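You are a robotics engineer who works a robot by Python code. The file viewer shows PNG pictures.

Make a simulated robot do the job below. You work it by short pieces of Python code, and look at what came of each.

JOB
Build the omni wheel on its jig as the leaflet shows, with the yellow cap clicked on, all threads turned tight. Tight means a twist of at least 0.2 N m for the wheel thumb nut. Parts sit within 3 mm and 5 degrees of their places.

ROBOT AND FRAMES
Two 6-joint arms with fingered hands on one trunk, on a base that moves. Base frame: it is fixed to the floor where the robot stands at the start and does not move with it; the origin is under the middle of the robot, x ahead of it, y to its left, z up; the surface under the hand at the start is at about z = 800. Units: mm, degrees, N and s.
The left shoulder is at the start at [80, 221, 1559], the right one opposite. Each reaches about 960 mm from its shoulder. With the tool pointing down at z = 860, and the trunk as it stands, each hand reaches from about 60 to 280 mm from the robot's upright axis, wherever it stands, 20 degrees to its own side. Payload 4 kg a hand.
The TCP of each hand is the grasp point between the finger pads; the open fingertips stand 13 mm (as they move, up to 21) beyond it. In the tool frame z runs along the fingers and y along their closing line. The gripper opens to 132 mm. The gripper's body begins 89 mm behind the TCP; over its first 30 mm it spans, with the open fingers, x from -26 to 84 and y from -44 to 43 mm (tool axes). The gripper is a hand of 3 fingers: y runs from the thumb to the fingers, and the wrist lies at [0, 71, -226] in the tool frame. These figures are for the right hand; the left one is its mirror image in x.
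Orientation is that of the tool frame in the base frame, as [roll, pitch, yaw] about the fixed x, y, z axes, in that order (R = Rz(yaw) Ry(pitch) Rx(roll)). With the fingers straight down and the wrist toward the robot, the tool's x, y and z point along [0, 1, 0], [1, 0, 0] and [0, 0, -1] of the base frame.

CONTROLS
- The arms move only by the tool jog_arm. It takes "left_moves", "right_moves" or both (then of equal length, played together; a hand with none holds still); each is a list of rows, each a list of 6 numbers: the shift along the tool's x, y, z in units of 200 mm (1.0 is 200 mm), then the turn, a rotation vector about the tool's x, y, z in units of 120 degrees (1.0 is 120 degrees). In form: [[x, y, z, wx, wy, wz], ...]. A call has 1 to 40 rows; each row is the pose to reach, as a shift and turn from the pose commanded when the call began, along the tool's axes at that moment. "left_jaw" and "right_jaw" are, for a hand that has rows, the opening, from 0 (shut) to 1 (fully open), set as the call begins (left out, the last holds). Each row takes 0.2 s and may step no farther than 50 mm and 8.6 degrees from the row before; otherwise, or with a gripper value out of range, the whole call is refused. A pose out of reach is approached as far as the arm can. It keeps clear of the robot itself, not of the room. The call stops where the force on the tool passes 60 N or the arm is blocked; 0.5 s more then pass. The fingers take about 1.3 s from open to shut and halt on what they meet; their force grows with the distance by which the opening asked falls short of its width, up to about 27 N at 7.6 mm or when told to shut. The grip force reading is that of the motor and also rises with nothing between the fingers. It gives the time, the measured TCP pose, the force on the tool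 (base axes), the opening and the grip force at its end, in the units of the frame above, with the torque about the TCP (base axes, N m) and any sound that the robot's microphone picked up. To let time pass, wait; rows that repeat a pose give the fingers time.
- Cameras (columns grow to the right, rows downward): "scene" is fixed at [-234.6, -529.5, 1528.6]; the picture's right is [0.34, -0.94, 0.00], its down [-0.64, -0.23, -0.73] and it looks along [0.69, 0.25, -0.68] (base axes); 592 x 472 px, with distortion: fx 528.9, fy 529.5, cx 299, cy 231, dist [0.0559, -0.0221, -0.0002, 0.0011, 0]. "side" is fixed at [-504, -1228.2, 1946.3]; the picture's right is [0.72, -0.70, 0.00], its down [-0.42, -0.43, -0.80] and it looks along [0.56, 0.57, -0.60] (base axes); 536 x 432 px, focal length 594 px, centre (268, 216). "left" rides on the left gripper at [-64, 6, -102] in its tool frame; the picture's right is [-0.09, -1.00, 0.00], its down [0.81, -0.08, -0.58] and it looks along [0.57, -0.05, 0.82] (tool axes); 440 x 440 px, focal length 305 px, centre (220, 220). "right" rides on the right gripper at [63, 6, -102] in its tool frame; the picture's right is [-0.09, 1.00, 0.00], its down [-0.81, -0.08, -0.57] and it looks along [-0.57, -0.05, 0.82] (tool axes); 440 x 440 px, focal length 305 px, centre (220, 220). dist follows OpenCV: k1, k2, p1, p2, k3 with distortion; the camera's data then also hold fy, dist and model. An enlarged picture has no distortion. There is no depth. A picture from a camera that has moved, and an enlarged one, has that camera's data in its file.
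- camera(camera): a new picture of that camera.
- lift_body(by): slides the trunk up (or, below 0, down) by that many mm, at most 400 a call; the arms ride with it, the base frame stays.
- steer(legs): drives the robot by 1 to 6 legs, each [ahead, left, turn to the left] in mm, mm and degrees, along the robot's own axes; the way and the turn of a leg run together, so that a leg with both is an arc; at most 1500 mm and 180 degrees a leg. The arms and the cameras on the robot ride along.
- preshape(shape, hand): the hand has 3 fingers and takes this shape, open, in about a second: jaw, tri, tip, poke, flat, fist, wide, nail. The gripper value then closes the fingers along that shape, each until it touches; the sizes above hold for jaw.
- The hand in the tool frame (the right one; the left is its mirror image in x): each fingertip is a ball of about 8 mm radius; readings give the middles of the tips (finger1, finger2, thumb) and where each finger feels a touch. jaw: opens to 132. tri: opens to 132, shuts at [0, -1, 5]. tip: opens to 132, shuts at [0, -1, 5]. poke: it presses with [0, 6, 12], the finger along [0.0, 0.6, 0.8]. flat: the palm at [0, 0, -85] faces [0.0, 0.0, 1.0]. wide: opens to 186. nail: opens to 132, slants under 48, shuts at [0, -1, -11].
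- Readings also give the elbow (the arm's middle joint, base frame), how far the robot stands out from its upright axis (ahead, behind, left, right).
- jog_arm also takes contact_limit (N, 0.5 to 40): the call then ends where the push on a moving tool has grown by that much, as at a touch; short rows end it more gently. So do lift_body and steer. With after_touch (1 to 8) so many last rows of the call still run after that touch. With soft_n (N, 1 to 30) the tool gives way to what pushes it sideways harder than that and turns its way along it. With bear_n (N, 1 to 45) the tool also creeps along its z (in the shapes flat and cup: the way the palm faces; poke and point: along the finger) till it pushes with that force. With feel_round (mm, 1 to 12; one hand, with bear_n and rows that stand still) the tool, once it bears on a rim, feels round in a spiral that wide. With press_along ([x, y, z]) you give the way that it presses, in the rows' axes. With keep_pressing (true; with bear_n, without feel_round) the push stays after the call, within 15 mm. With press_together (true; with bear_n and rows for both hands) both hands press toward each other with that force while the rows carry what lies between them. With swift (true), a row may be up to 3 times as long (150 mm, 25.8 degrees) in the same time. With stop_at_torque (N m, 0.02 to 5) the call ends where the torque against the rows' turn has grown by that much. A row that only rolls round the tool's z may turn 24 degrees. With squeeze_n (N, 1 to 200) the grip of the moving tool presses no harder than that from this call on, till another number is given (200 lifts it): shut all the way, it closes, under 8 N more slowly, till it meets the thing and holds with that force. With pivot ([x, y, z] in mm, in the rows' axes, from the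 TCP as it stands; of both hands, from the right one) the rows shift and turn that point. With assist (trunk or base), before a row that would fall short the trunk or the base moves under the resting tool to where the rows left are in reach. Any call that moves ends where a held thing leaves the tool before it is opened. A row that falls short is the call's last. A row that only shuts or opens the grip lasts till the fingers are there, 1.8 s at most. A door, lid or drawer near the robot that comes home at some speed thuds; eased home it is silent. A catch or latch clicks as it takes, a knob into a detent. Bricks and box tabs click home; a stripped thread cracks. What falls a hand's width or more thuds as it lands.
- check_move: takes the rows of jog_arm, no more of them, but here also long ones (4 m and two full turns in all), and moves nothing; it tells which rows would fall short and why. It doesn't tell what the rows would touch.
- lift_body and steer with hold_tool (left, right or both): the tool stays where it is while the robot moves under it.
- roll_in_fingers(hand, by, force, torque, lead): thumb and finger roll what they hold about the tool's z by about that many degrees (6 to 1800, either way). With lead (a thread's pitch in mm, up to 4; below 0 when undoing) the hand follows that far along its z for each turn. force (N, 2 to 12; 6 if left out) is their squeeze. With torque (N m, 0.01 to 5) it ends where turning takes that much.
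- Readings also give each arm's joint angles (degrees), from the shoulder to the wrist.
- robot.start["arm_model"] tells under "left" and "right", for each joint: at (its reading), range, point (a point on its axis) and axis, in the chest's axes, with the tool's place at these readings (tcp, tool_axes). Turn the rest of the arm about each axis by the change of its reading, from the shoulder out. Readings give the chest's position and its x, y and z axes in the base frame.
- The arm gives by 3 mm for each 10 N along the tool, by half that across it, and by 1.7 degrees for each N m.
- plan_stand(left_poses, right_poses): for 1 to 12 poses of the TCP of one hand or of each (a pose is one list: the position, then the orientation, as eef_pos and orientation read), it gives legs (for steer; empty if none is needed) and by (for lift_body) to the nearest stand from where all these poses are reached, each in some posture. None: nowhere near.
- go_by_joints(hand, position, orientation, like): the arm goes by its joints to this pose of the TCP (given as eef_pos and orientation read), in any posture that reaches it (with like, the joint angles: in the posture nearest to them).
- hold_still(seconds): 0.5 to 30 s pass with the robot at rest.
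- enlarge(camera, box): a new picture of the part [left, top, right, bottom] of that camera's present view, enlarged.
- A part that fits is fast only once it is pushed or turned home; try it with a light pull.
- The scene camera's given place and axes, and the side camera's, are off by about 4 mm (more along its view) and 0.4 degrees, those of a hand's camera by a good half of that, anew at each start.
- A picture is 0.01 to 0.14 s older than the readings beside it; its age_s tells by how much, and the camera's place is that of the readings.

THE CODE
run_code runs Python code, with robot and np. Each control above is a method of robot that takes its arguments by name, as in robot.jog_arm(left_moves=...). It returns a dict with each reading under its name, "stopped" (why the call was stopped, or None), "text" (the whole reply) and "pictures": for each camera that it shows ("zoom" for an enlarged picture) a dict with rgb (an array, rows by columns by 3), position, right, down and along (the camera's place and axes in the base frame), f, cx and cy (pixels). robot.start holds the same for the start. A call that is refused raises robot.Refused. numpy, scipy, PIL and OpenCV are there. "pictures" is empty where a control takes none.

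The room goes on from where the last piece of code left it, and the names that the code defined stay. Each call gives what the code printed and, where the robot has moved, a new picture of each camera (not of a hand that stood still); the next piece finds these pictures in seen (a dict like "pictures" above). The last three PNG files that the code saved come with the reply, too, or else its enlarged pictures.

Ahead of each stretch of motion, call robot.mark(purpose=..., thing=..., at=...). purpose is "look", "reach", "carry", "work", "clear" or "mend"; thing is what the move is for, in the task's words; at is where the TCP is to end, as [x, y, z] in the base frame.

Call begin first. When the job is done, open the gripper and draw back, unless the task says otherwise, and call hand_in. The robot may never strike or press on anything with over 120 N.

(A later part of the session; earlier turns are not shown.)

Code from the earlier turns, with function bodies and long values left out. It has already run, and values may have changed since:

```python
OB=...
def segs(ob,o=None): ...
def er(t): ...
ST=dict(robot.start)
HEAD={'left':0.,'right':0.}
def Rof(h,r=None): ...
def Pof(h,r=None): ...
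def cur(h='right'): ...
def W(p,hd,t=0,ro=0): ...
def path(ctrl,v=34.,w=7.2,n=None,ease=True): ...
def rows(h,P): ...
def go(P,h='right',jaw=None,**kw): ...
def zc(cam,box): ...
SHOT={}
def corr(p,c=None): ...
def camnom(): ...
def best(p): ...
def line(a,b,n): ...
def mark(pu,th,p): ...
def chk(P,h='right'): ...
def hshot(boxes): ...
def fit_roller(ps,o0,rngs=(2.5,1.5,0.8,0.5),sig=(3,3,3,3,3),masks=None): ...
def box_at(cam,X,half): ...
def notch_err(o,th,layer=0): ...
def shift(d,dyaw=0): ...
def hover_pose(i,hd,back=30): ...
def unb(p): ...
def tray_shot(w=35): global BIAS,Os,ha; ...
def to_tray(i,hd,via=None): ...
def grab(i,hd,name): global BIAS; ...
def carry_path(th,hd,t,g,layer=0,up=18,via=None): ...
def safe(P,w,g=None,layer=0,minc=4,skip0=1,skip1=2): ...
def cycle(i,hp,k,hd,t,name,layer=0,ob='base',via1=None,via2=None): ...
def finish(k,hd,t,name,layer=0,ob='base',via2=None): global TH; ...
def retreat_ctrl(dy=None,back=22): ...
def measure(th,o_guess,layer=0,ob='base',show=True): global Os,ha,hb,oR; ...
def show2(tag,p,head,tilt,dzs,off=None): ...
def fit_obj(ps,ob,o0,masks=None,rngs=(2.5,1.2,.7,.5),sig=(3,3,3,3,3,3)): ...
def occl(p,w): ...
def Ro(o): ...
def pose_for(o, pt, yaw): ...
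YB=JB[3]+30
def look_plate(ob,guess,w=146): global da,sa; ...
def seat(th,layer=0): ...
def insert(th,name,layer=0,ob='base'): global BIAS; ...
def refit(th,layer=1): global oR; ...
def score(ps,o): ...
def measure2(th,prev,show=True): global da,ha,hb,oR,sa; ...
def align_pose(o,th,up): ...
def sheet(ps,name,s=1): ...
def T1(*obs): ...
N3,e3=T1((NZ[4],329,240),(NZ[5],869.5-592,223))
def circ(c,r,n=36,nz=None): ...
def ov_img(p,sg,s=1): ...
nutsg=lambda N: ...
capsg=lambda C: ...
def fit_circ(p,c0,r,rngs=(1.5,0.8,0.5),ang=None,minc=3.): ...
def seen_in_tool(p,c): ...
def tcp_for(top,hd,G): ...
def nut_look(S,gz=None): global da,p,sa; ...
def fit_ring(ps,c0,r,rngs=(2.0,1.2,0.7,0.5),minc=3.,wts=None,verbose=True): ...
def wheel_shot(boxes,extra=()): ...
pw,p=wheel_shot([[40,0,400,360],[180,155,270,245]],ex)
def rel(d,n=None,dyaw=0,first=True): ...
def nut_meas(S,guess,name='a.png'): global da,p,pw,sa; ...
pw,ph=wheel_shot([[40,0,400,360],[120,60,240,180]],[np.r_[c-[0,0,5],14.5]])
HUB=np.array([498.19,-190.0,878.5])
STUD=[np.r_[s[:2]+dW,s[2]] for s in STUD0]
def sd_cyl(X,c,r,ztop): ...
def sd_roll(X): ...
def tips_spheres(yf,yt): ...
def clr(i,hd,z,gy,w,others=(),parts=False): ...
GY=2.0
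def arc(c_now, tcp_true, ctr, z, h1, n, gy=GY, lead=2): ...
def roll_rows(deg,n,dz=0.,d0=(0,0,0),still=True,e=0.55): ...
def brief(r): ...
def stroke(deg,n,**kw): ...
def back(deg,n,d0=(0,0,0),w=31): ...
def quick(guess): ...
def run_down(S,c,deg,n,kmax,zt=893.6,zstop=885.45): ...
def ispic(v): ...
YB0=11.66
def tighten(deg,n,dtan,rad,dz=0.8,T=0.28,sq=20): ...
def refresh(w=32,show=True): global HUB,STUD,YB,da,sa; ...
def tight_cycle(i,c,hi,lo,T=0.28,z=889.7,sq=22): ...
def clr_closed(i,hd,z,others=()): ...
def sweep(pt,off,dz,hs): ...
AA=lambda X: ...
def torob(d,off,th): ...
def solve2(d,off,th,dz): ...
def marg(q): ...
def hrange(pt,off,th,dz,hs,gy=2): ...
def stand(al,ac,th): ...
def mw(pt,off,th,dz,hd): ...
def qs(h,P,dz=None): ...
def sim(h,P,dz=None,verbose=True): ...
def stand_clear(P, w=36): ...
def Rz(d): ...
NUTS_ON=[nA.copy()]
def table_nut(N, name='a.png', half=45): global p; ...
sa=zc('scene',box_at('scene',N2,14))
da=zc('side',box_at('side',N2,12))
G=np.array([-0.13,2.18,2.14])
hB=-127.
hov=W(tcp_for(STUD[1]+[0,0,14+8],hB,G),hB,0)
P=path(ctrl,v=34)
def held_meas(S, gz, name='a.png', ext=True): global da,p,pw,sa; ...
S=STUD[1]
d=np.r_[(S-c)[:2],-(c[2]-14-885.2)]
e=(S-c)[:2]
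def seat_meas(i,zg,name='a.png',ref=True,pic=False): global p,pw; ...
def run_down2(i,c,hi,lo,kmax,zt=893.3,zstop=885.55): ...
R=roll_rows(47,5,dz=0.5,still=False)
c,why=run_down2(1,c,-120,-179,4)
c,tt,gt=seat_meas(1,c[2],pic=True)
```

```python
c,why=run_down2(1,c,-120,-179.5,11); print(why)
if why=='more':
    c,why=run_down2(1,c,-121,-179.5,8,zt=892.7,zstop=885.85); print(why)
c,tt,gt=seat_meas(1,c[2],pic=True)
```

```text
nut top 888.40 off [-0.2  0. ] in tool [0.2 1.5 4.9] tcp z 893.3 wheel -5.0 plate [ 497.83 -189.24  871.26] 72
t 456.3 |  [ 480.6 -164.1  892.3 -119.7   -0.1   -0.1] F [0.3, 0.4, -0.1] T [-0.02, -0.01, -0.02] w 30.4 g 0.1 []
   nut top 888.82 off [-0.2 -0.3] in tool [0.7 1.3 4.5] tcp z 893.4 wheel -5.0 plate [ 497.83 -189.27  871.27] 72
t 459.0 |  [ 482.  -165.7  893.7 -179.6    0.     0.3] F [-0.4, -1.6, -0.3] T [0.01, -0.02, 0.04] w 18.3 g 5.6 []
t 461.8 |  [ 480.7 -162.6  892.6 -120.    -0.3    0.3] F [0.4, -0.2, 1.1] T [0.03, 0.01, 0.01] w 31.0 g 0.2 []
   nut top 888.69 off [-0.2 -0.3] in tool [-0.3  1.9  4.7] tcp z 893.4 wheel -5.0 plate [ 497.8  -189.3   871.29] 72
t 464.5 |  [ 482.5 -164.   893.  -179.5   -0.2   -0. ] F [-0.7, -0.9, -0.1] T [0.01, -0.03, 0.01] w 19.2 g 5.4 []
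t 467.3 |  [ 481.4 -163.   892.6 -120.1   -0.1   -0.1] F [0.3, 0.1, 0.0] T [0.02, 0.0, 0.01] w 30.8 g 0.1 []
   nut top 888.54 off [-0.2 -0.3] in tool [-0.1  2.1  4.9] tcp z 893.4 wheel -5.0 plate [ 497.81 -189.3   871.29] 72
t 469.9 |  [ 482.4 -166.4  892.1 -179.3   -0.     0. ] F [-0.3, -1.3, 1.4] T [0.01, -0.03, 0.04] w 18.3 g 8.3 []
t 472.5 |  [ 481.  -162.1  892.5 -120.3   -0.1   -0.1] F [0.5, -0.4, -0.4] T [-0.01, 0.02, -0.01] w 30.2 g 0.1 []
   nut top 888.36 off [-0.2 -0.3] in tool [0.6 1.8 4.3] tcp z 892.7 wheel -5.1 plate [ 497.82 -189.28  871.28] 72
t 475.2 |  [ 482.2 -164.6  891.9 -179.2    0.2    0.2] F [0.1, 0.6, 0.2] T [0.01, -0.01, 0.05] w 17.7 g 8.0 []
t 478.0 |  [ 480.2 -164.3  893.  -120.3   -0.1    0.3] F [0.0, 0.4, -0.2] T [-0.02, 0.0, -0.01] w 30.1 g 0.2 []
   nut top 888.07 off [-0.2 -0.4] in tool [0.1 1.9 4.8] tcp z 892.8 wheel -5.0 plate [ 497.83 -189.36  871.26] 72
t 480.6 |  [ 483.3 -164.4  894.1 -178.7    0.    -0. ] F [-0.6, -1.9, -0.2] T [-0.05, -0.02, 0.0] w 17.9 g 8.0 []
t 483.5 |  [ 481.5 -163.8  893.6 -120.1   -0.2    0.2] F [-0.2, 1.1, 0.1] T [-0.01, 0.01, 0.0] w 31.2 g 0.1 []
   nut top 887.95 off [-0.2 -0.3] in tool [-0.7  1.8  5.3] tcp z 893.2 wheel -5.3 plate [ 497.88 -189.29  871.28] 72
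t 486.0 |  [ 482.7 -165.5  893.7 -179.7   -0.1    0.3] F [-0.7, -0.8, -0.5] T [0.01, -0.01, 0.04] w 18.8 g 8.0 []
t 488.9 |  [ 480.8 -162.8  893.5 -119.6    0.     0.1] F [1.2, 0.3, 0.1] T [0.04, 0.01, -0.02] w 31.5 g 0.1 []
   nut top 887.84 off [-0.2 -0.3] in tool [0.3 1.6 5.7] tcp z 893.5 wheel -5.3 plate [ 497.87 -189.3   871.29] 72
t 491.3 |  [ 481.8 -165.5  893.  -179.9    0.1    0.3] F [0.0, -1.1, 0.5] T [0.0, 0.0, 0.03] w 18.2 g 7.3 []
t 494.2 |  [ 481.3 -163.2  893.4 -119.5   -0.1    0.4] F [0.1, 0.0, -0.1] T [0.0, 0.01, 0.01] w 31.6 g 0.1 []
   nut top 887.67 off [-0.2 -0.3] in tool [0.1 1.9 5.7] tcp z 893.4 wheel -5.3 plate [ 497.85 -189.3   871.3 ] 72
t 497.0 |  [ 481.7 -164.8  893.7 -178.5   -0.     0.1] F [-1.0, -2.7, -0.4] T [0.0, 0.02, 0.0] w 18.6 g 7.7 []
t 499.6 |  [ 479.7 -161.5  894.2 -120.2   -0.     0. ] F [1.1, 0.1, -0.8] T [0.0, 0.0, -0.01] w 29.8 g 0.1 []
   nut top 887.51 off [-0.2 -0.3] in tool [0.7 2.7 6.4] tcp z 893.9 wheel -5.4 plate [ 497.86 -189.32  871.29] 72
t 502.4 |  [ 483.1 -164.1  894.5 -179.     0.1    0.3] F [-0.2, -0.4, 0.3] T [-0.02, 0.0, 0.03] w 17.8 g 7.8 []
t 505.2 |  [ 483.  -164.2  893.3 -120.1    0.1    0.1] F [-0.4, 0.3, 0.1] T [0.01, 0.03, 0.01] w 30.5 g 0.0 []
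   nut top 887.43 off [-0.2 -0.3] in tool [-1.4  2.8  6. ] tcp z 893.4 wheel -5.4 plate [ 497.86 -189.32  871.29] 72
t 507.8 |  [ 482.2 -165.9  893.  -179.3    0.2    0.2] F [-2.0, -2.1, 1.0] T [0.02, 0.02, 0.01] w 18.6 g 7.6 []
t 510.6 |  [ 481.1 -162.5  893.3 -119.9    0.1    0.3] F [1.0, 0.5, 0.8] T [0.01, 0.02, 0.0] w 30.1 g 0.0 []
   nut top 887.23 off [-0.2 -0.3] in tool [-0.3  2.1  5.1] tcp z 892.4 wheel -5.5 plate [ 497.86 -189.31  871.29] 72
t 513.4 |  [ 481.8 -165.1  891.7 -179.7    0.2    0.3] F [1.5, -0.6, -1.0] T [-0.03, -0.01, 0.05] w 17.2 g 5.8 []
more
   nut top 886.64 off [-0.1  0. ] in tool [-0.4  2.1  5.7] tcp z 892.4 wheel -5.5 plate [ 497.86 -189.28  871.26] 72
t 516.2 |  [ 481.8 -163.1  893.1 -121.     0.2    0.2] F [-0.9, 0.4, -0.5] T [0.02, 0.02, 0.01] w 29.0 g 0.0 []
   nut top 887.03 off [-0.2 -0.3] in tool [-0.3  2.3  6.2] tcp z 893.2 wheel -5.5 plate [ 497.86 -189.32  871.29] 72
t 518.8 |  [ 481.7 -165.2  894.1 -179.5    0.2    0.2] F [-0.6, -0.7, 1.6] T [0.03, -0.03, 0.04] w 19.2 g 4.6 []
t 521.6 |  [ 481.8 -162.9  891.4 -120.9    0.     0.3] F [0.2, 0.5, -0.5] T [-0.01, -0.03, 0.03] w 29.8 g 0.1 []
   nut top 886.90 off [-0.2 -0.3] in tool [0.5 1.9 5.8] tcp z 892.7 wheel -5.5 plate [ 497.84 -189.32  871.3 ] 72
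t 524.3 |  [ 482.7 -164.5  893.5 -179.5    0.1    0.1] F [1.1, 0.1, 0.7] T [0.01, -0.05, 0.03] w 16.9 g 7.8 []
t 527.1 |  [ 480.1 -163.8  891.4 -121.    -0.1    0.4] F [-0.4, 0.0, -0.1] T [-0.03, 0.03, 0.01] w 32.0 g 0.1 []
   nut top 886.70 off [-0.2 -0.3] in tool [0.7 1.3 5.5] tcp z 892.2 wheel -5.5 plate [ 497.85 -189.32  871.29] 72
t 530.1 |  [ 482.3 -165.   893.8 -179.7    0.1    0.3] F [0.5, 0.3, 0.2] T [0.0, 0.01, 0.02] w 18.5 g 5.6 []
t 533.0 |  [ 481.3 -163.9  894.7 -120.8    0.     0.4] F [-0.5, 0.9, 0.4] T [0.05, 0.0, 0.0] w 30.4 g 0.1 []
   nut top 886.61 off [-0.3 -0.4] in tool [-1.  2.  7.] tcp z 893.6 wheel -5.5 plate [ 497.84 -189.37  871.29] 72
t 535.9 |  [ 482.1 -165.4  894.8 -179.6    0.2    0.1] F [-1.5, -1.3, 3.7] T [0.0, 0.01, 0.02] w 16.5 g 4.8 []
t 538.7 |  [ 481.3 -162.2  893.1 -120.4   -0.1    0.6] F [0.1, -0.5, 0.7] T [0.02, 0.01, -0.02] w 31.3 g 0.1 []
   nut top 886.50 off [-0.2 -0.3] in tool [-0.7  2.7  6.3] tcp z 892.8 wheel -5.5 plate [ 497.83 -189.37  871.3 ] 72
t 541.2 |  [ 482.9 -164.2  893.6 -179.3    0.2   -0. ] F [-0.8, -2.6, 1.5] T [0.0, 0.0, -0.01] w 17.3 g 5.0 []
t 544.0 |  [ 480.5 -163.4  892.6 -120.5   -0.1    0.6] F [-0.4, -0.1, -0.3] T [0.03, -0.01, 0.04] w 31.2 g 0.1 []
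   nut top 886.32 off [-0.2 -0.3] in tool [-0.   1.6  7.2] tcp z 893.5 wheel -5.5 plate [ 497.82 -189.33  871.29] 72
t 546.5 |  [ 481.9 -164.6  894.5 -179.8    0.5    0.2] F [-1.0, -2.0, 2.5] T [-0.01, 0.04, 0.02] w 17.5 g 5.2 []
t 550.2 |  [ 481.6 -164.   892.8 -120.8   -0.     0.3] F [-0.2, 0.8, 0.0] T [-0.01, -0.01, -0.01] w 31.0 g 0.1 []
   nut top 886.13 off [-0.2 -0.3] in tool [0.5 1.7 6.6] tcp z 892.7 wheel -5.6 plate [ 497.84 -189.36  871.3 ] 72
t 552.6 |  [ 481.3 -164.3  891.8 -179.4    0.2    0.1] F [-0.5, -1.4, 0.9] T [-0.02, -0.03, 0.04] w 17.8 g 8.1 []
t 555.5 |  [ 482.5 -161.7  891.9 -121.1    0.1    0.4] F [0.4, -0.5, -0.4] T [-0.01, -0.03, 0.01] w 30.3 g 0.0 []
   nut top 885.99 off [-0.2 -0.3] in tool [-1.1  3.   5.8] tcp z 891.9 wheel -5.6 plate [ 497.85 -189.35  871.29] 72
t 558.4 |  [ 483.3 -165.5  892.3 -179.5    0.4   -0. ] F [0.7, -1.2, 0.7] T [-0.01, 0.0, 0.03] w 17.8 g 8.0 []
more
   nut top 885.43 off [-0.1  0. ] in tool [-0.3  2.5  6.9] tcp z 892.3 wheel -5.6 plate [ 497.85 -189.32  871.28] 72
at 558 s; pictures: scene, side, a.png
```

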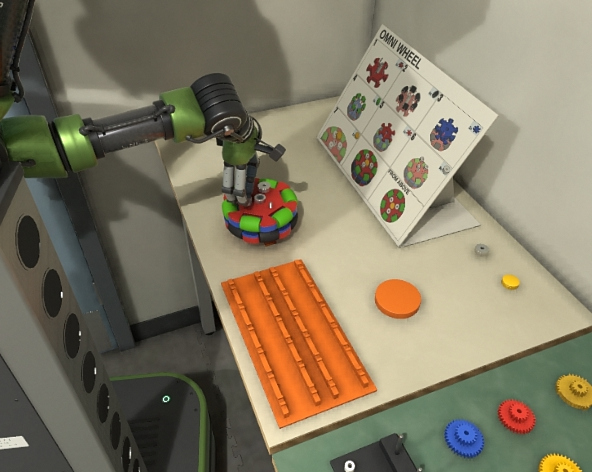

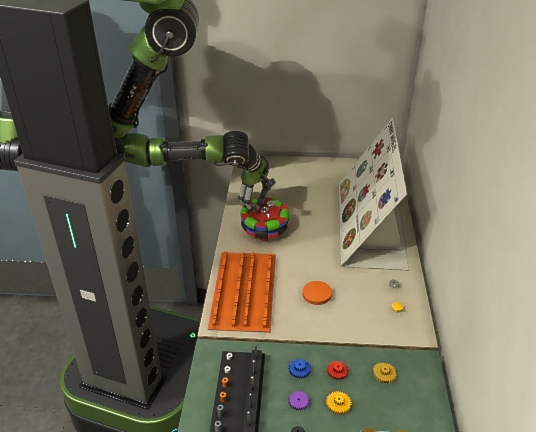

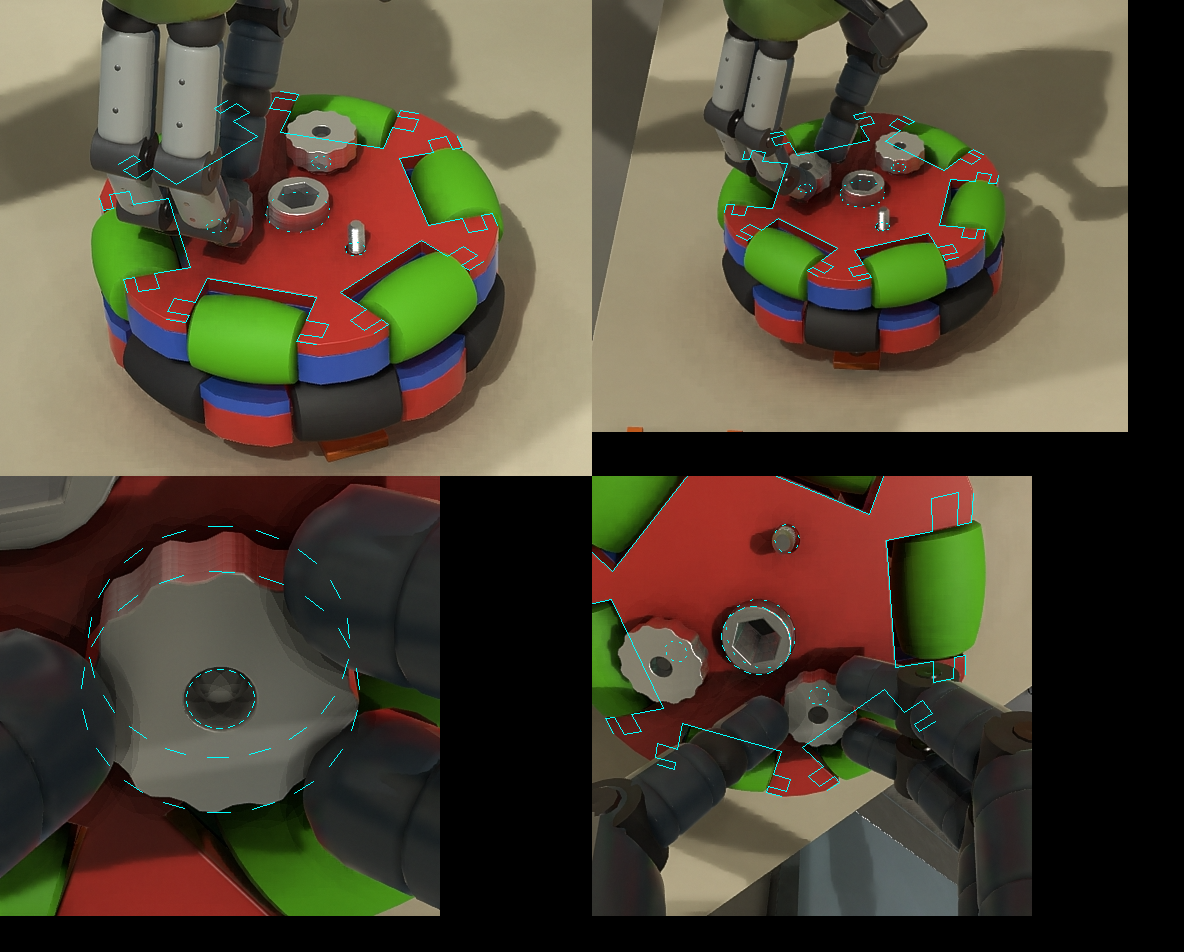

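```python
def tighten2(deg,dz,T,sq,step=3.5,d=(0,0,0)):
    n=int(np.ceil(deg/step)); dt=Rof('right').T@np.array(d,float); R=[[0,0,dz/200,0,0,0]]
    for k in range(n):
        g=min(1,(k+1)/4); R.append([g*dt[0]/200,g*dt[1]/200,dz/200,0,0,deg*(k+1)/n/120])
    h0=cur()[3]
    r=robot.jog_arm(right_moves=[[float(v) for v in x] for x in R],right_jaw=0.0,pivot=[0,GY,0],squeeze_n=sq,stop_at_torque=T)
    HEAD['right']=h0-deg/2; brief(r); HEAD['right']=cur()[3]; print('   touch',r.get('right_touch')); return r
def tight_cycle2(i,c,hi,lo,T=0.29,z=890.2,sq=22,step=3.5,d=(0,0,0)):
    c,tt,gt=seat_meas(i,c[2]); n=int(np.ceil((hi-cur()[3])/8.3+0.9)); z0=max(z+1.0,min(tt[2],z+2.5))
    P=arc(cur(),tt,c,z0,hi,n,lead=1); P[:,2]-=(z0-z-0.3)*np.linspace(0,1,n)**1.5
    first=cur(); first[2]+=np.clip(z0-tt[2],0,1); P=np.vstack([first,P])
    go(P,jaw=31/132); c,tt,gt=seat_meas(i,c[2]); F=np.linalg.norm(ST['right_ft_force'])
    if F>3.5 or np.hypot(gt[0],gt[1]-GY)>2.4: print('GUARD',F,gt); return c,None
    r=tighten2(cur()[3]-lo,float(np.clip(tt[2]-z,-1,1.5)),T,sq,step,d)
    return c,r
mark('work','tighten the second thumb nut',W(np.r_[STUD[1][:2],890],-170))
for k in range(2):
    c,r=tight_cycle2(1,c,-129,-175,step=5 if k==0 else 3.5)
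    if r is None or r['stopped'] or r['right_wrist_torque'][2]>0.26: break
c,tt,gt=seat_meas(1,c[2],pic=True)
```

```text
nut top 885.45 off [-0.1  0. ] in tool [-0.3  2.5  6.9] tcp z 892.3 wheel -5.6 plate [ 497.85 -189.32  871.28] 72
t 561.4 stop None | pose [ 481.6 -162.7  890.6 -129.3   -0.2   -0.1] F [-0.2, 1.0, 0.4] T [0.01, -0.02, 0.01] w 31.2 g 0.0 tips [[11.6, 23.8, 4.9], [-11.9, 23.3, 6.2], [-0.6, -25.3, 4.0]]
   nut top 885.87 off [-0.3 -0.3] in tool [0.3 2.4 4.2] tcp z 890.0 wheel -5.6 plate [ 497.84 -189.34  871.28] 72
t 565.0 |  [ 483.1 -164.2  890.4 -174.6    0.1    0.1] F [-0.5, -1.5, 0.1] T [0.01, -0.07, 0.05] w 18.7 g 22.4 []
   touch [[8.2, 13.2, 4.7], [-7.8, 12.0, 5.8], [0.3, -9.9, 5.3]]
   nut top 885.39 off [-0.2 -0. ] in tool [0.1 2.4 4.7] tcp z 890.1 wheel -5.6 plate [ 497.85 -189.31  871.27] 72
t 567.2 stop None | pose [ 481.1 -161.5  890.3 -129.1   -0.2    0. ] F [0.2, 0.2, -0.7] T [-0.01, 0.01, -0.02] w 29.4 g 0.2 tips [[11.8, 24.0, 6.1], [-12.8, 24.4, 5.5], [1.0, -24.1, 4.5]]
   nut top 885.79 off [-0.3 -0.3] in tool [-0.   2.   5.1] tcp z 890.9 wheel -5.6 plate [ 497.84 -189.33  871.27] 72
t 571.5 |  [ 482.4 -164.9  893.9 -175.    -0.    -0. ] F [-2.4, -1.1, 6.6] T [-0.01, -0.08, 0.01] w 14.6 g 22.3 []
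   touch [[8.0, 11.8, 10.2], [-7.8, 12.2, 9.0], [2.3, -10.8, 10.4]]
   nut top 885.28 off [-0.1 -0. ] in tool [-0.3  1.9  8.3] tcp z 893.6 wheel -5.8 plate [ 497.87 -189.31  871.25] 72
at 572 s; pictures: scene, right, side, a.png
```

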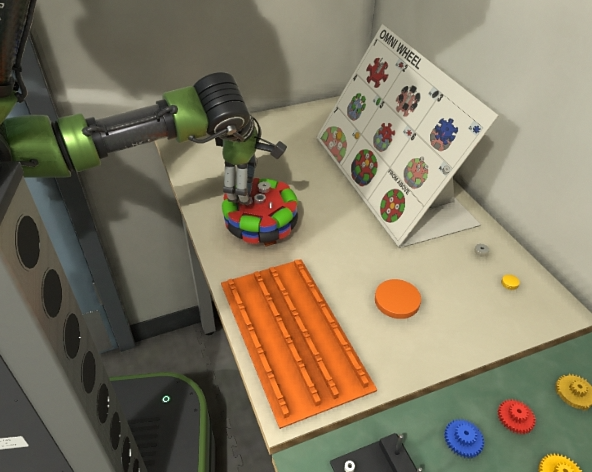

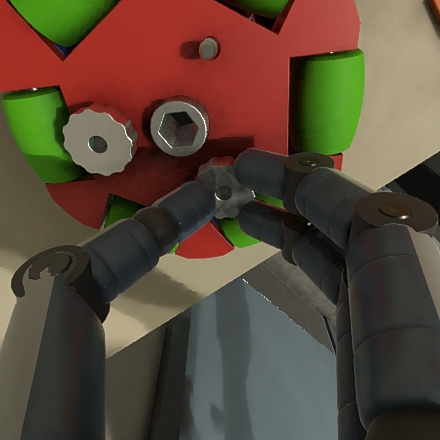

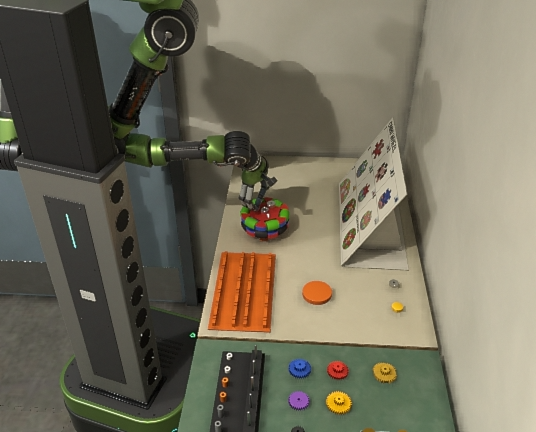

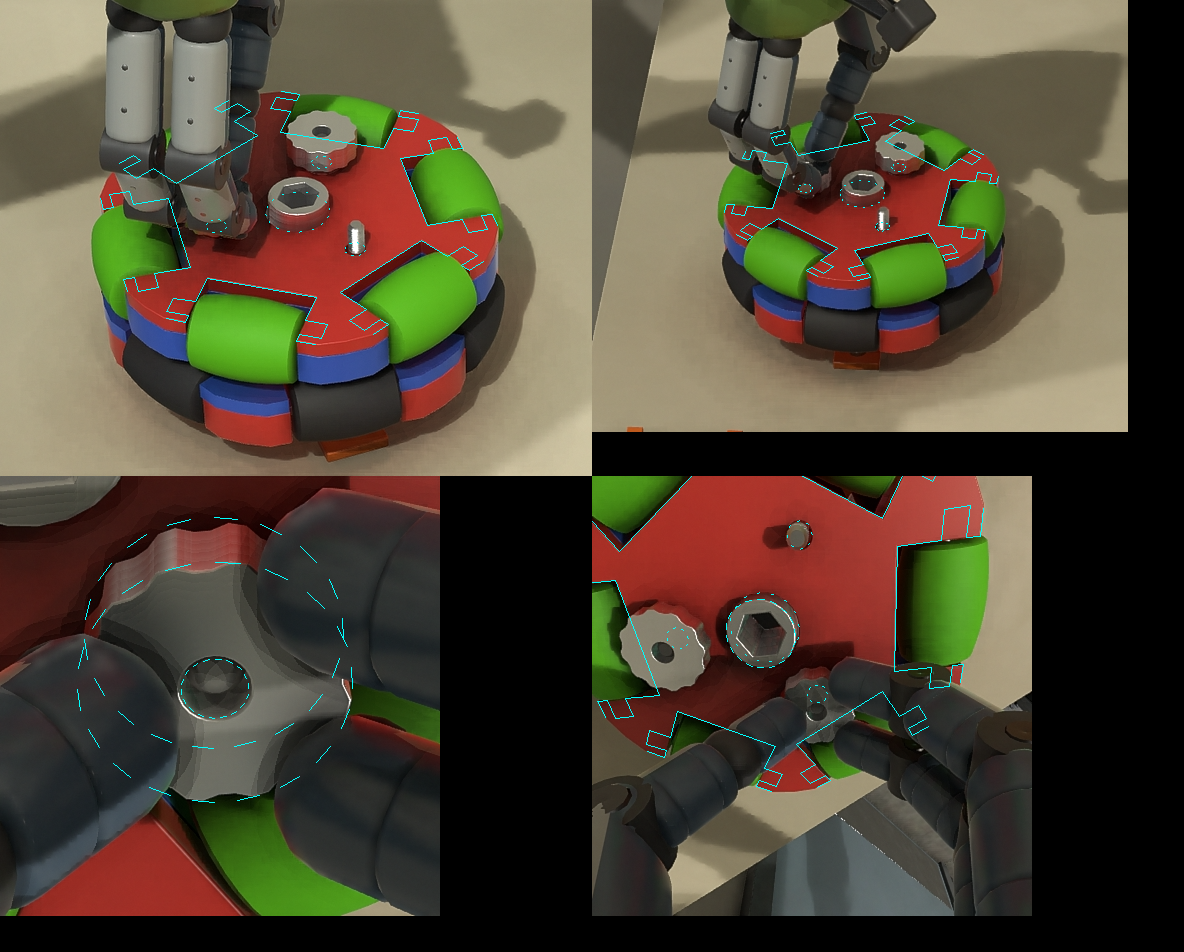

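```python
def tight_cycle3(i,c,hi,lo,T=0.29,z=888.6,sq=20,step=3.5,d=(0,0,0)):
    brief(robot.jog_arm(right_moves=[[0,0,-0.6/200,0,0,0]],right_jaw=27/132))
    c,tt,gt=seat_meas(i,c[2]); n=int(np.ceil((hi-cur()[3])/8.3+0.9)); z0=max(z+1.5,min(tt[2],z+2.5))
    P=arc(cur(),tt,c,z0,hi,n,lead=1); P[:,2]-=(z0-z-0.2)*np.linspace(0,1,n)**1.2
    go(P,jaw=31/132); c,tt,gt=seat_meas(i,c[2]); F=np.linalg.norm(ST['right_ft_force'])
    if F>3.5 or np.hypot(gt[0],gt[1]-GY)>2.4: print('GUARD',F,gt); return c,None
    r=tighten2(cur()[3]-lo,float(np.clip(tt[2]-z,-1,2)),T,sq,step,d)
    return c,r
print(' '.join('%d:%.1f/%.1f'%(hd,clr(1,hd,888.6,2,31,others=(0,)),clr_closed(1,hd,888.6)) for hd in range(-126,-185,-4)))
c,r=tight_cycle3(1,c,-131,-172)
c,tt,gt=seat_meas(1,c[2],pic=True)
```

```text
-126:0.3/-0.4 -130:1.4/0.6 -134:2.7/1.7 -138:3.1/2.8 -142:3.1/4.0 -146:3.1/5.2 -150:3.1/4.8 -154:3.1/3.8 -158:3.1/2.9 -162:2.1/2.1 -166:1.3/1.3 -170:0.6/0.7 -174:-0.0/0.2 -178:-0.6/-0.2 -182:-1.1/-0.5
t 573.5 |  [ 482.9 -163.9  891.1 -174.8   -0.4    0.1] F [-0.8, 0.9, -0.1] T [0.01, -0.02, -0.01] w 27.2 g 0.1 []
   nut top 885.14 off [-0.2 -0. ] in tool [0.7 1.7 6.1] tcp z 891.3 wheel -5.8 plate [ 497.84 -189.34  871.27] 72
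t 575.6 stop None | pose [ 481.4 -163.6  887.7 -131.3    0.2    0.2] F [0.7, 0.2, 0.3] T [0.01, -0.02, -0.01] w 29.2 g 0.1 tips [[12.2, 23.4, 5.5], [-12.7, 22.7, 4.9], [0.3, -24.7, 5.5]]
   nut top 885.62 off [-0.3 -0.3] in tool [-0.1  1.8  2.1] tcp z 887.8 wheel -5.8 plate [ 497.88 -189.32  871.25] 72
t 579.9 |  [ 483.2 -165.2  888.6 -172.     0.4   -0.1] F [1.8, 0.0, -2.0] T [-0.02, 0.01, 0.04] w 16.7 g 19.9 []
   touch [[7.8, 12.8, 4.9], [-8.0, 12.0, 4.9], [0.7, -10.1, 5.0]]
   nut top 885.12 off [0. 0.] in tool [0.3 2.4 3.4] tcp z 888.5 wheel -4.4 plate [ 497.81 -189.5   871.35] 72
at 582 s; pictures: scene, right, side, a.png
```

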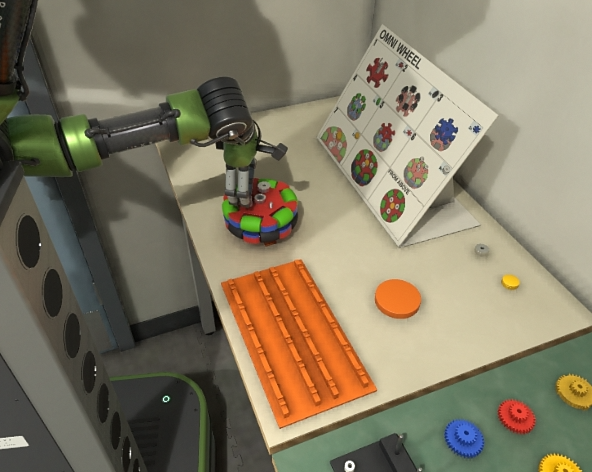

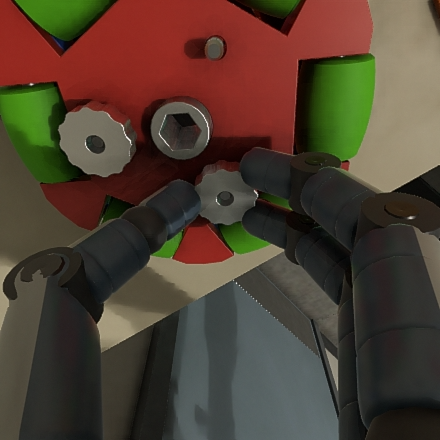

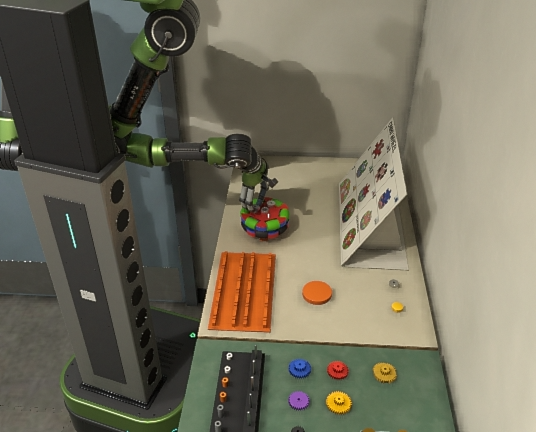

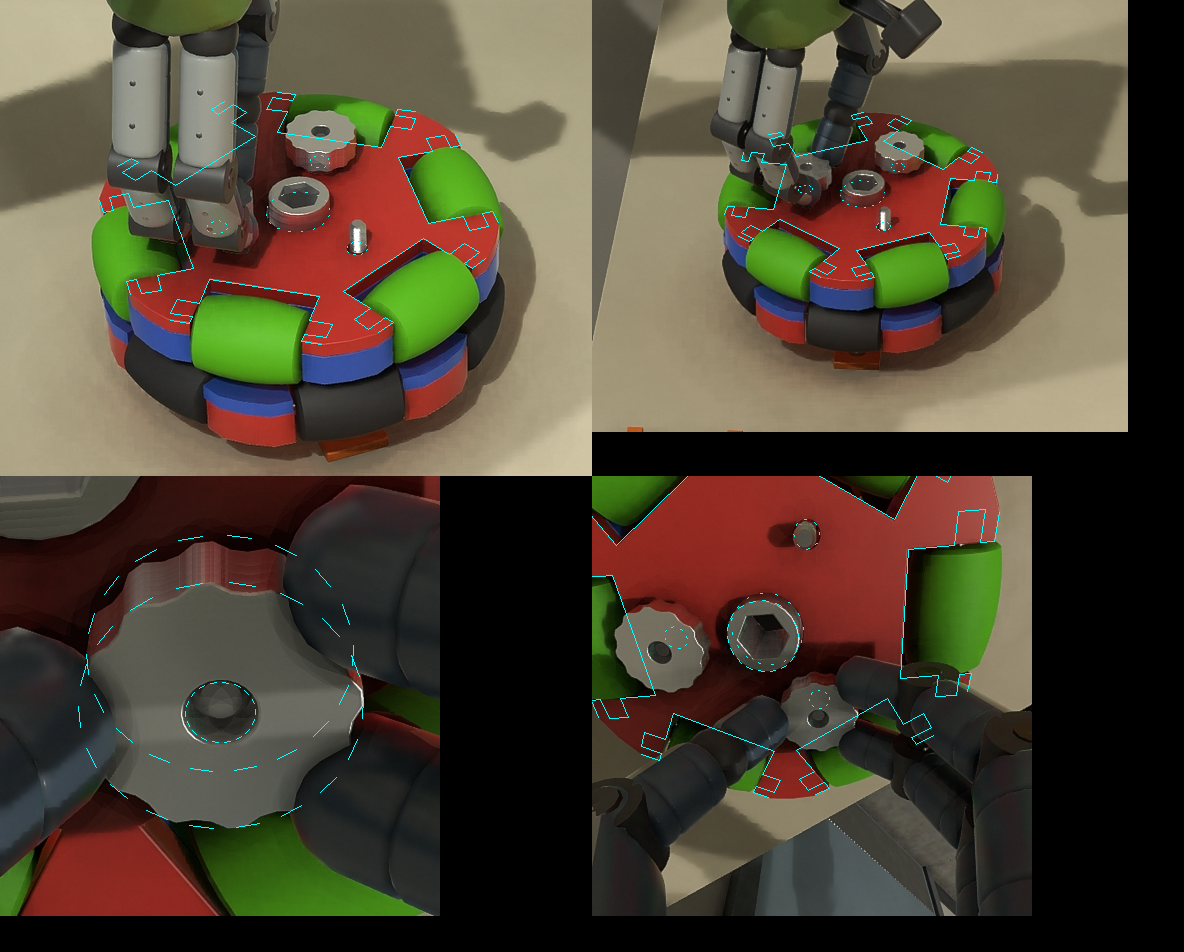

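```python
for k in range(4):
    c,r=tight_cycle3(1,c,-132,-172,z=888.7,step=4.5 if r['right_wrist_torque'][2]<0.1 else 3.0)
    if r is None or r['stopped'] or r['right_wrist_torque'][2]>0.27 or r['right_width']<15.5 or r['right_ft_force'][2]>5: break
c,tt,gt=seat_meas(1,c[2],pic=True)
```

```text
t 584.0 |  [ 481.7 -163.2  891.2 -172.     0.2    0.1] F [0.4, -0.6, -0.2] T [0.0, -0.01, -0.01] w 27.9 g 0.1 []
   nut top 885.34 off [-0.1 -0. ] in tool [0.3 3.  5.5] tcp z 890.8 wheel -4.2 plate [ 497.59 -189.53  871.26] 72
t 585.7 stop None | pose [ 480.3 -165.7  887.4 -131.9    0.     0.2] F [-1.0, -0.7, 0.1] T [0.05, -0.01, -0.01] w 31.8 g 0.1 tips [[12.9, 23.4, 5.3], [-12.3, 23.3, 5.4], [0.2, -23.7, 3.7]]
   nut top 885.63 off [-0.2 -0.2] in tool [-0.4  0.8  2.3] tcp z 887.9 wheel -4.2 plate [ 497.57 -189.56  871.27] 72
t 589.7 |  [ 481.9 -165.2  887.3 -171.7   -0.3   -0.1] F [-0.9, 0.3, -2.2] T [0.0, 0.04, 0.04] w 20.1 g 20.4 []
   touch [[8.2, 12.5, 5.0], [-7.8, 11.5, 5.5], [1.7, -10.7, 2.6]]
t 591.4 |  [ 481.8 -166.5  889.1 -171.8   -0.1   -0.1] F [-0.4, 0.4, 0.2] T [0.01, 0.0, -0.01] w 24.1 g 0.0 []
   nut top 885.14 off [-0.1 -0. ] in tool [-0.7  2.1  4.9] tcp z 890.1 wheel -4.8 plate [ 497.64 -189.53  871.13] 72
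t 593.1 stop None | pose [ 480.6 -162.7  887.6 -132.    -0.1    0.2] F [-1.1, -0.1, 0.3] T [0.03, 0.0, 0.0] w 31.2 g 0.0 tips [[12.4, 23.2, 5.0], [-12.3, 22.8, 5.0], [0.3, -23.9, 4.0]]
   nut top 885.44 off [-0.2 -0.1] in tool [1.4 0.6 2.5] tcp z 887.9 wheel -4.9 plate [ 497.68 -189.53  871.23] 72
t 596.1 |  [ 481.4 -163.7  887.2 -172.2    0.     0.2] F [3.4, -0.2, -0.9] T [-0.02, 0.02, 0.17] w 18.2 g 20.2 []
   touch [[7.6, 11.5, 5.0], [-7.8, 11.4, 4.8], [0.4, -10.9, 3.1]]
t 597.0 |  [ 481.1 -164.   888.3 -172.3   -0.     0.4] F [0.9, -0.1, 0.4] T [0.01, 0.0, -0.01] w 24.6 g 0.1 []
   nut top 885.02 off [-0.1 -0. ] in tool [0.5 0.5 3.7] tcp z 888.7 wheel -5.1 plate [ 497.6  -189.57  871.13] 72
t 598.9 stop None | pose [ 482.4 -164.2  889.9 -131.8    0.4   -0.4] F [0.7, -0.1, 1.4] T [-0.01, 0.03, 0.0] w 30.8 g 0.2 tips [[12.3, 22.6, 4.8], [-11.7, 23.4, 5.0], [0.4, -24.6, 4.2]]
   nut top 885.52 off [-0.2 -0.2] in tool [-1.1  1.9  4.4] tcp z 890.0 wheel -5.2 plate [ 497.59 -189.6   871.27] 72
t 604.0 |  [ 483.5 -166.9  888.1 -171.6    0.1   -0.1] F [0.5, -2.3, -0.1] T [0.01, 0.0, 0.3] w 19.4 g 20.3 []
   touch [[7.9, 11.3, 4.7], [-8.9, 13.2, 5.6], [0.1, -10.4, 3.6]]
   nut top 884.95 off [-0.1 -0. ] in tool [-2.1  2.3  3.1] tcp z 888.1 wheel -6.8 plate [ 497.64 -189.53  871.07] 72
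at 604 s; pictures: scene, side, a.png
```

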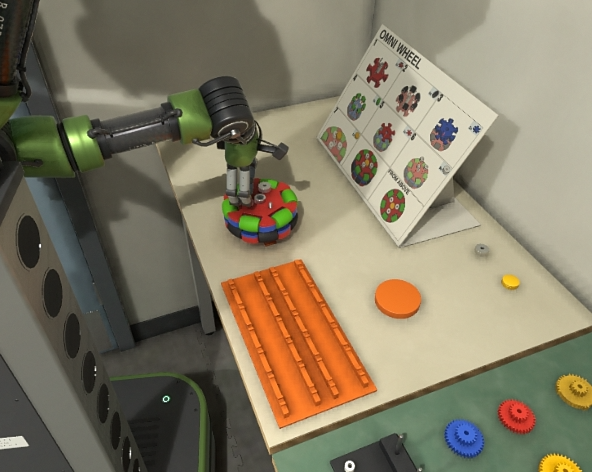

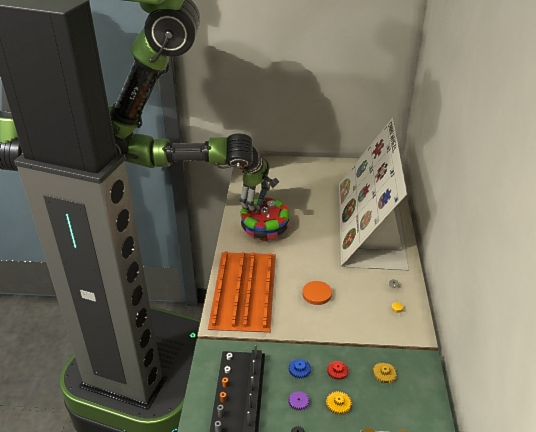

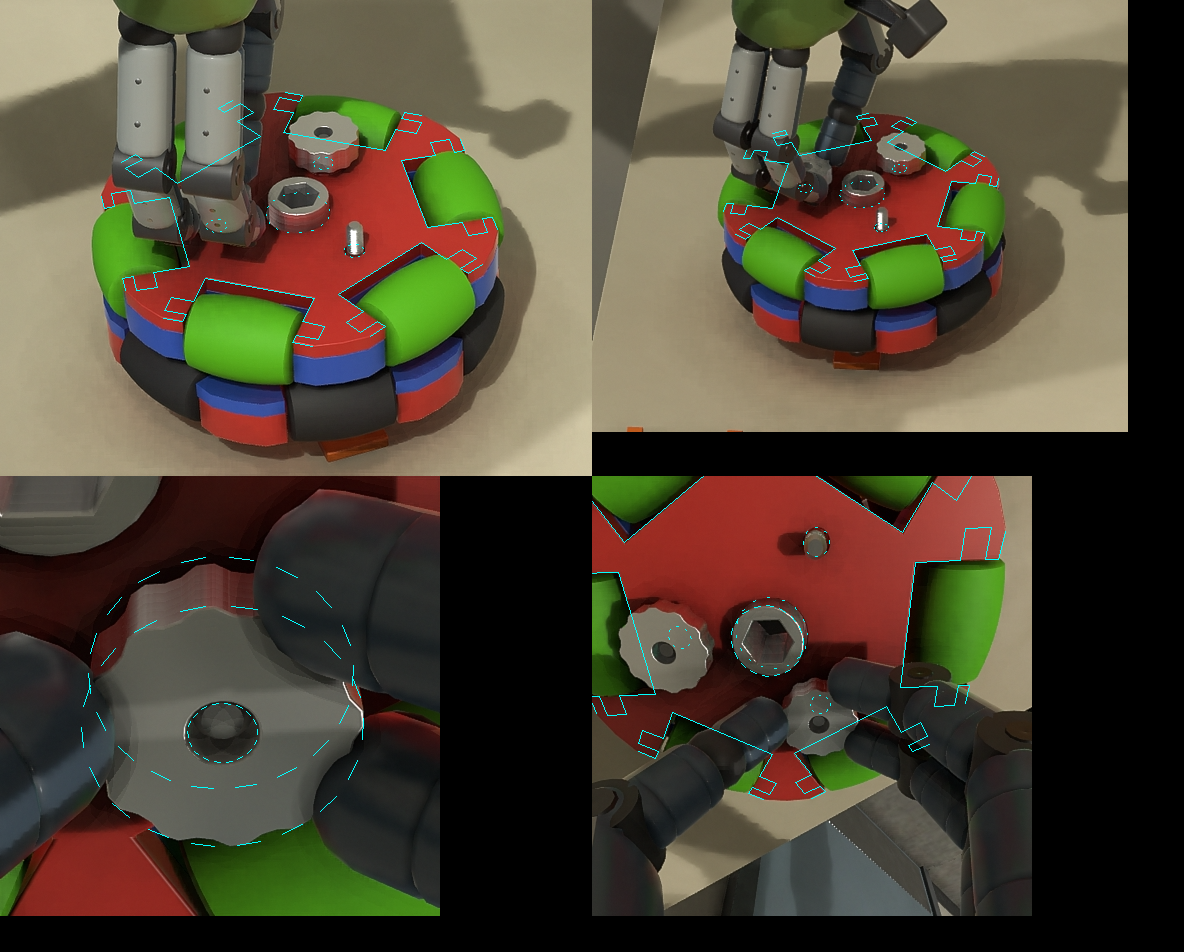

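```python
def swing(i,dphi,unwind,lead=1.0,n=6):
    c0=cur(); rad=YB+120*i; nut0=30*er(rad); P=[]
    for k in range(1,n+1):
        f=k/n; a=dphi*f; dh=unwind*min(1,2*f)+a
        d=30*er(rad+a)-nut0+np.sign(dphi)*lead*min(1,2*f)*er(rad+a+90)-GY*(er(c0[3]+dh)-er(c0[3]))
        P.append(np.r_[c0[:3]+d,c0[3]+dh,c0[4],c0[5]])
    return np.array(P)
P=swing(1,7.5,6); print(P.round(1))
mark('work','turn the wheel back to the middle of its seat',P[-1])
go(P)
c,tt,gt=seat_meas(1,c[2],pic=True)
```

```text
[[ 482.7 -167.4  888.1 -168.4    0.1   -0.1]
 [ 481.9 -167.9  888.1 -165.1    0.1   -0.1]
 [ 481.1 -168.4  888.1 -161.9    0.1   -0.1]
 [ 480.6 -168.8  888.1 -160.6    0.1   -0.1]
 [ 480.1 -169.2  888.1 -159.4    0.1   -0.1]
 [ 479.6 -169.6  888.1 -158.1    0.1   -0.1]]
t 605.5 stop None | pose [ 480.9 -166.2  887.  -158.7    0.4   -0.3] F [4.2, 0.3, 0.4] T [0.0, -0.03, 0.02] w 19.6 g 20.3 tips [[11.6, 12.9, 5.1], [-12.2, 17.3, 3.4], [0.0, -16.8, 3.0]]
    ['right_touch: [[7.8, 10.0, 5.5], [-9.4, 11.9, 4.4], [-0.4, -11.1, 4.2]]']
   nut top 885.00 off [-0.3 -0.1] in tool [-2.2  1.4  2.9] tcp z 887.9 wheel -1.1 plate [ 497.33 -189.62  871.01] 72
at 606 s; pictures: scene, right, side, a.png
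```

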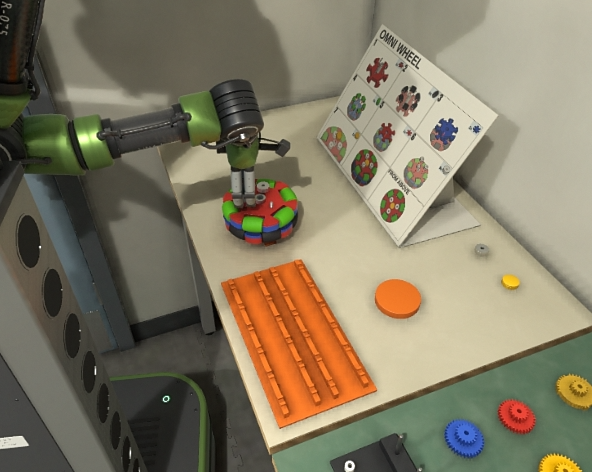

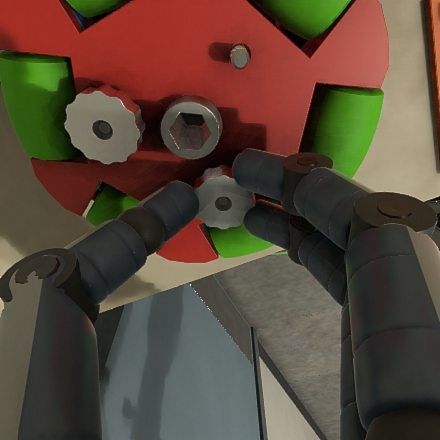

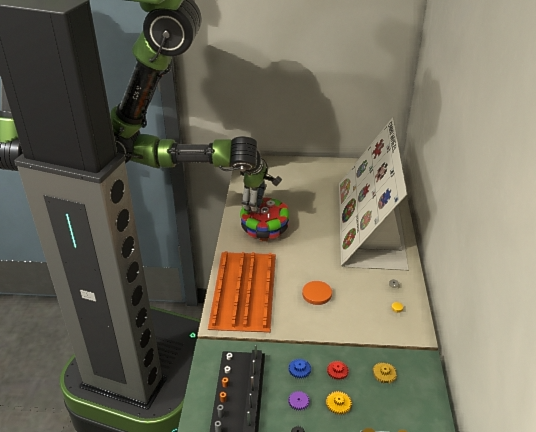

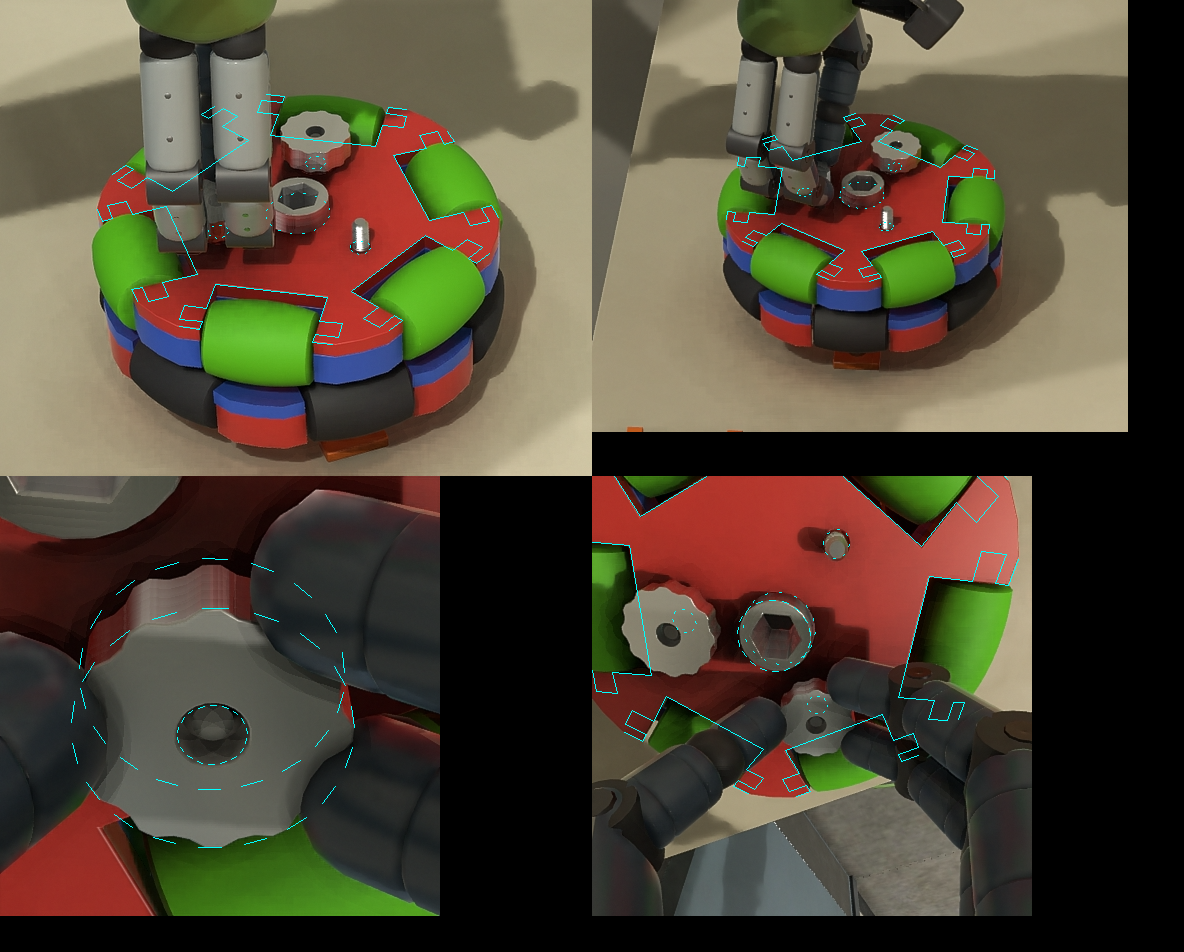

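```python
_refresh0=refresh
def refresh(w=32,show=True):
    global HUB,STUD
    o=_refresh0(w,show); HUB=np.r_[o[:2]+(Rz(o[3]-6.65)@[0.54,-0.24,0])[:2],878.5]; STUD=[np.r_[(HUB+30*er(YB+120*k))[:2],882.6] for k in range(3)]
    return o
NUTS_ON=[np.r_[STUD[0][:2],885.1],np.r_[STUD[1][:2],885.1]]
sa=zc('scene',box_at('scene',N3,14)); da=zc('side',box_at('side',N3,12)); n3=fit_ring([sa,da],N3,3.4,rngs=(1.2,.8,.6)); print(n3-N3)
h3=-214.
hov=W(np.r_[N3[:2]-2.3*er(h3)[:2],834],h3,0)
c0=cur()
ctrl=[c0,W([c0[0],c0[1],925],-159),W([468,-230,945],-170),W([435,-370,935],-192),W([460,-520,915],-208),W([hov[0]-22,hov[1]+12,890],h3),W([hov[0],hov[1],865],h3),hov]
P=path(ctrl,v=36); P=np.vstack([W(c0[:3]+[0,0,1.5],c0[3],c0[4],c0[5]),P]); print(len(P)); sim('right',P); print(stand_clear(P[4:],38)); print(P[:6].round(1),P[-5:].round(1)); print(chk(P))
print(qs('right',P)[::3].round(0))
```

```text
ring [ 575.29 -618.61  814.26] 3.4 [('scene', array([0.04, 0.01]), 72), ('side', array([-0.04, -0.01]), 72)]
[-0.12 -0.03 -0.09]
19
right rows 19 min margin 2 err 0.0 maxstep 11 q end [ 94.  30.  51.  28. -49. 133.]
{'leaflet': np.float64(18.0), 'wheel': np.float64(37.0), 'walls': np.float64(27.0)}
[[ 480.9 -166.2  888.5 -158.7    0.4   -0.3]
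 [ 480.7 -167.1  897.6 -158.9    0.3   -0.2]
 [ 478.4 -178.5  919.2 -161.     0.1   -0.1]
 [ 471.8 -209.7  934.3 -166.3    0.    -0. ]
 [ 464.2 -244.2  938.8 -172.     0.     0. ]
 [ 456.7 -279.   939.6 -177.6    0.     0. ]] [[ 520.9 -574.7  897.7 -211.6    0.     0. ]
 [ 546.3 -597.4  887.2 -213.1    0.     0. ]
 [ 569.7 -615.   867.8 -213.9    0.     0. ]
 [ 576.8 -619.6  844.7 -214.     0.     0. ]
 [ 577.3 -619.9  834.  -214.     0.     0. ]]
True
[[ 76. -35. 128.  39. -81. 107.   0.]
 [ 86. -31. 134.  38. -90. 111.   0.]
 [100. -19. 127.  38. -93. 116.   0.]
 [105.  -6. 114.  34. -87. 123.   0.]
 [102.   8.  96.  30. -77. 131.   0.]
 [ 96.  22.  72.  26. -63. 137.   0.]
 [ 94.  30.  51.  28. -49. 133.   0.]]
at 606 s; pictures: scene, side, 925_zoom.png, 926_zoom.png
```

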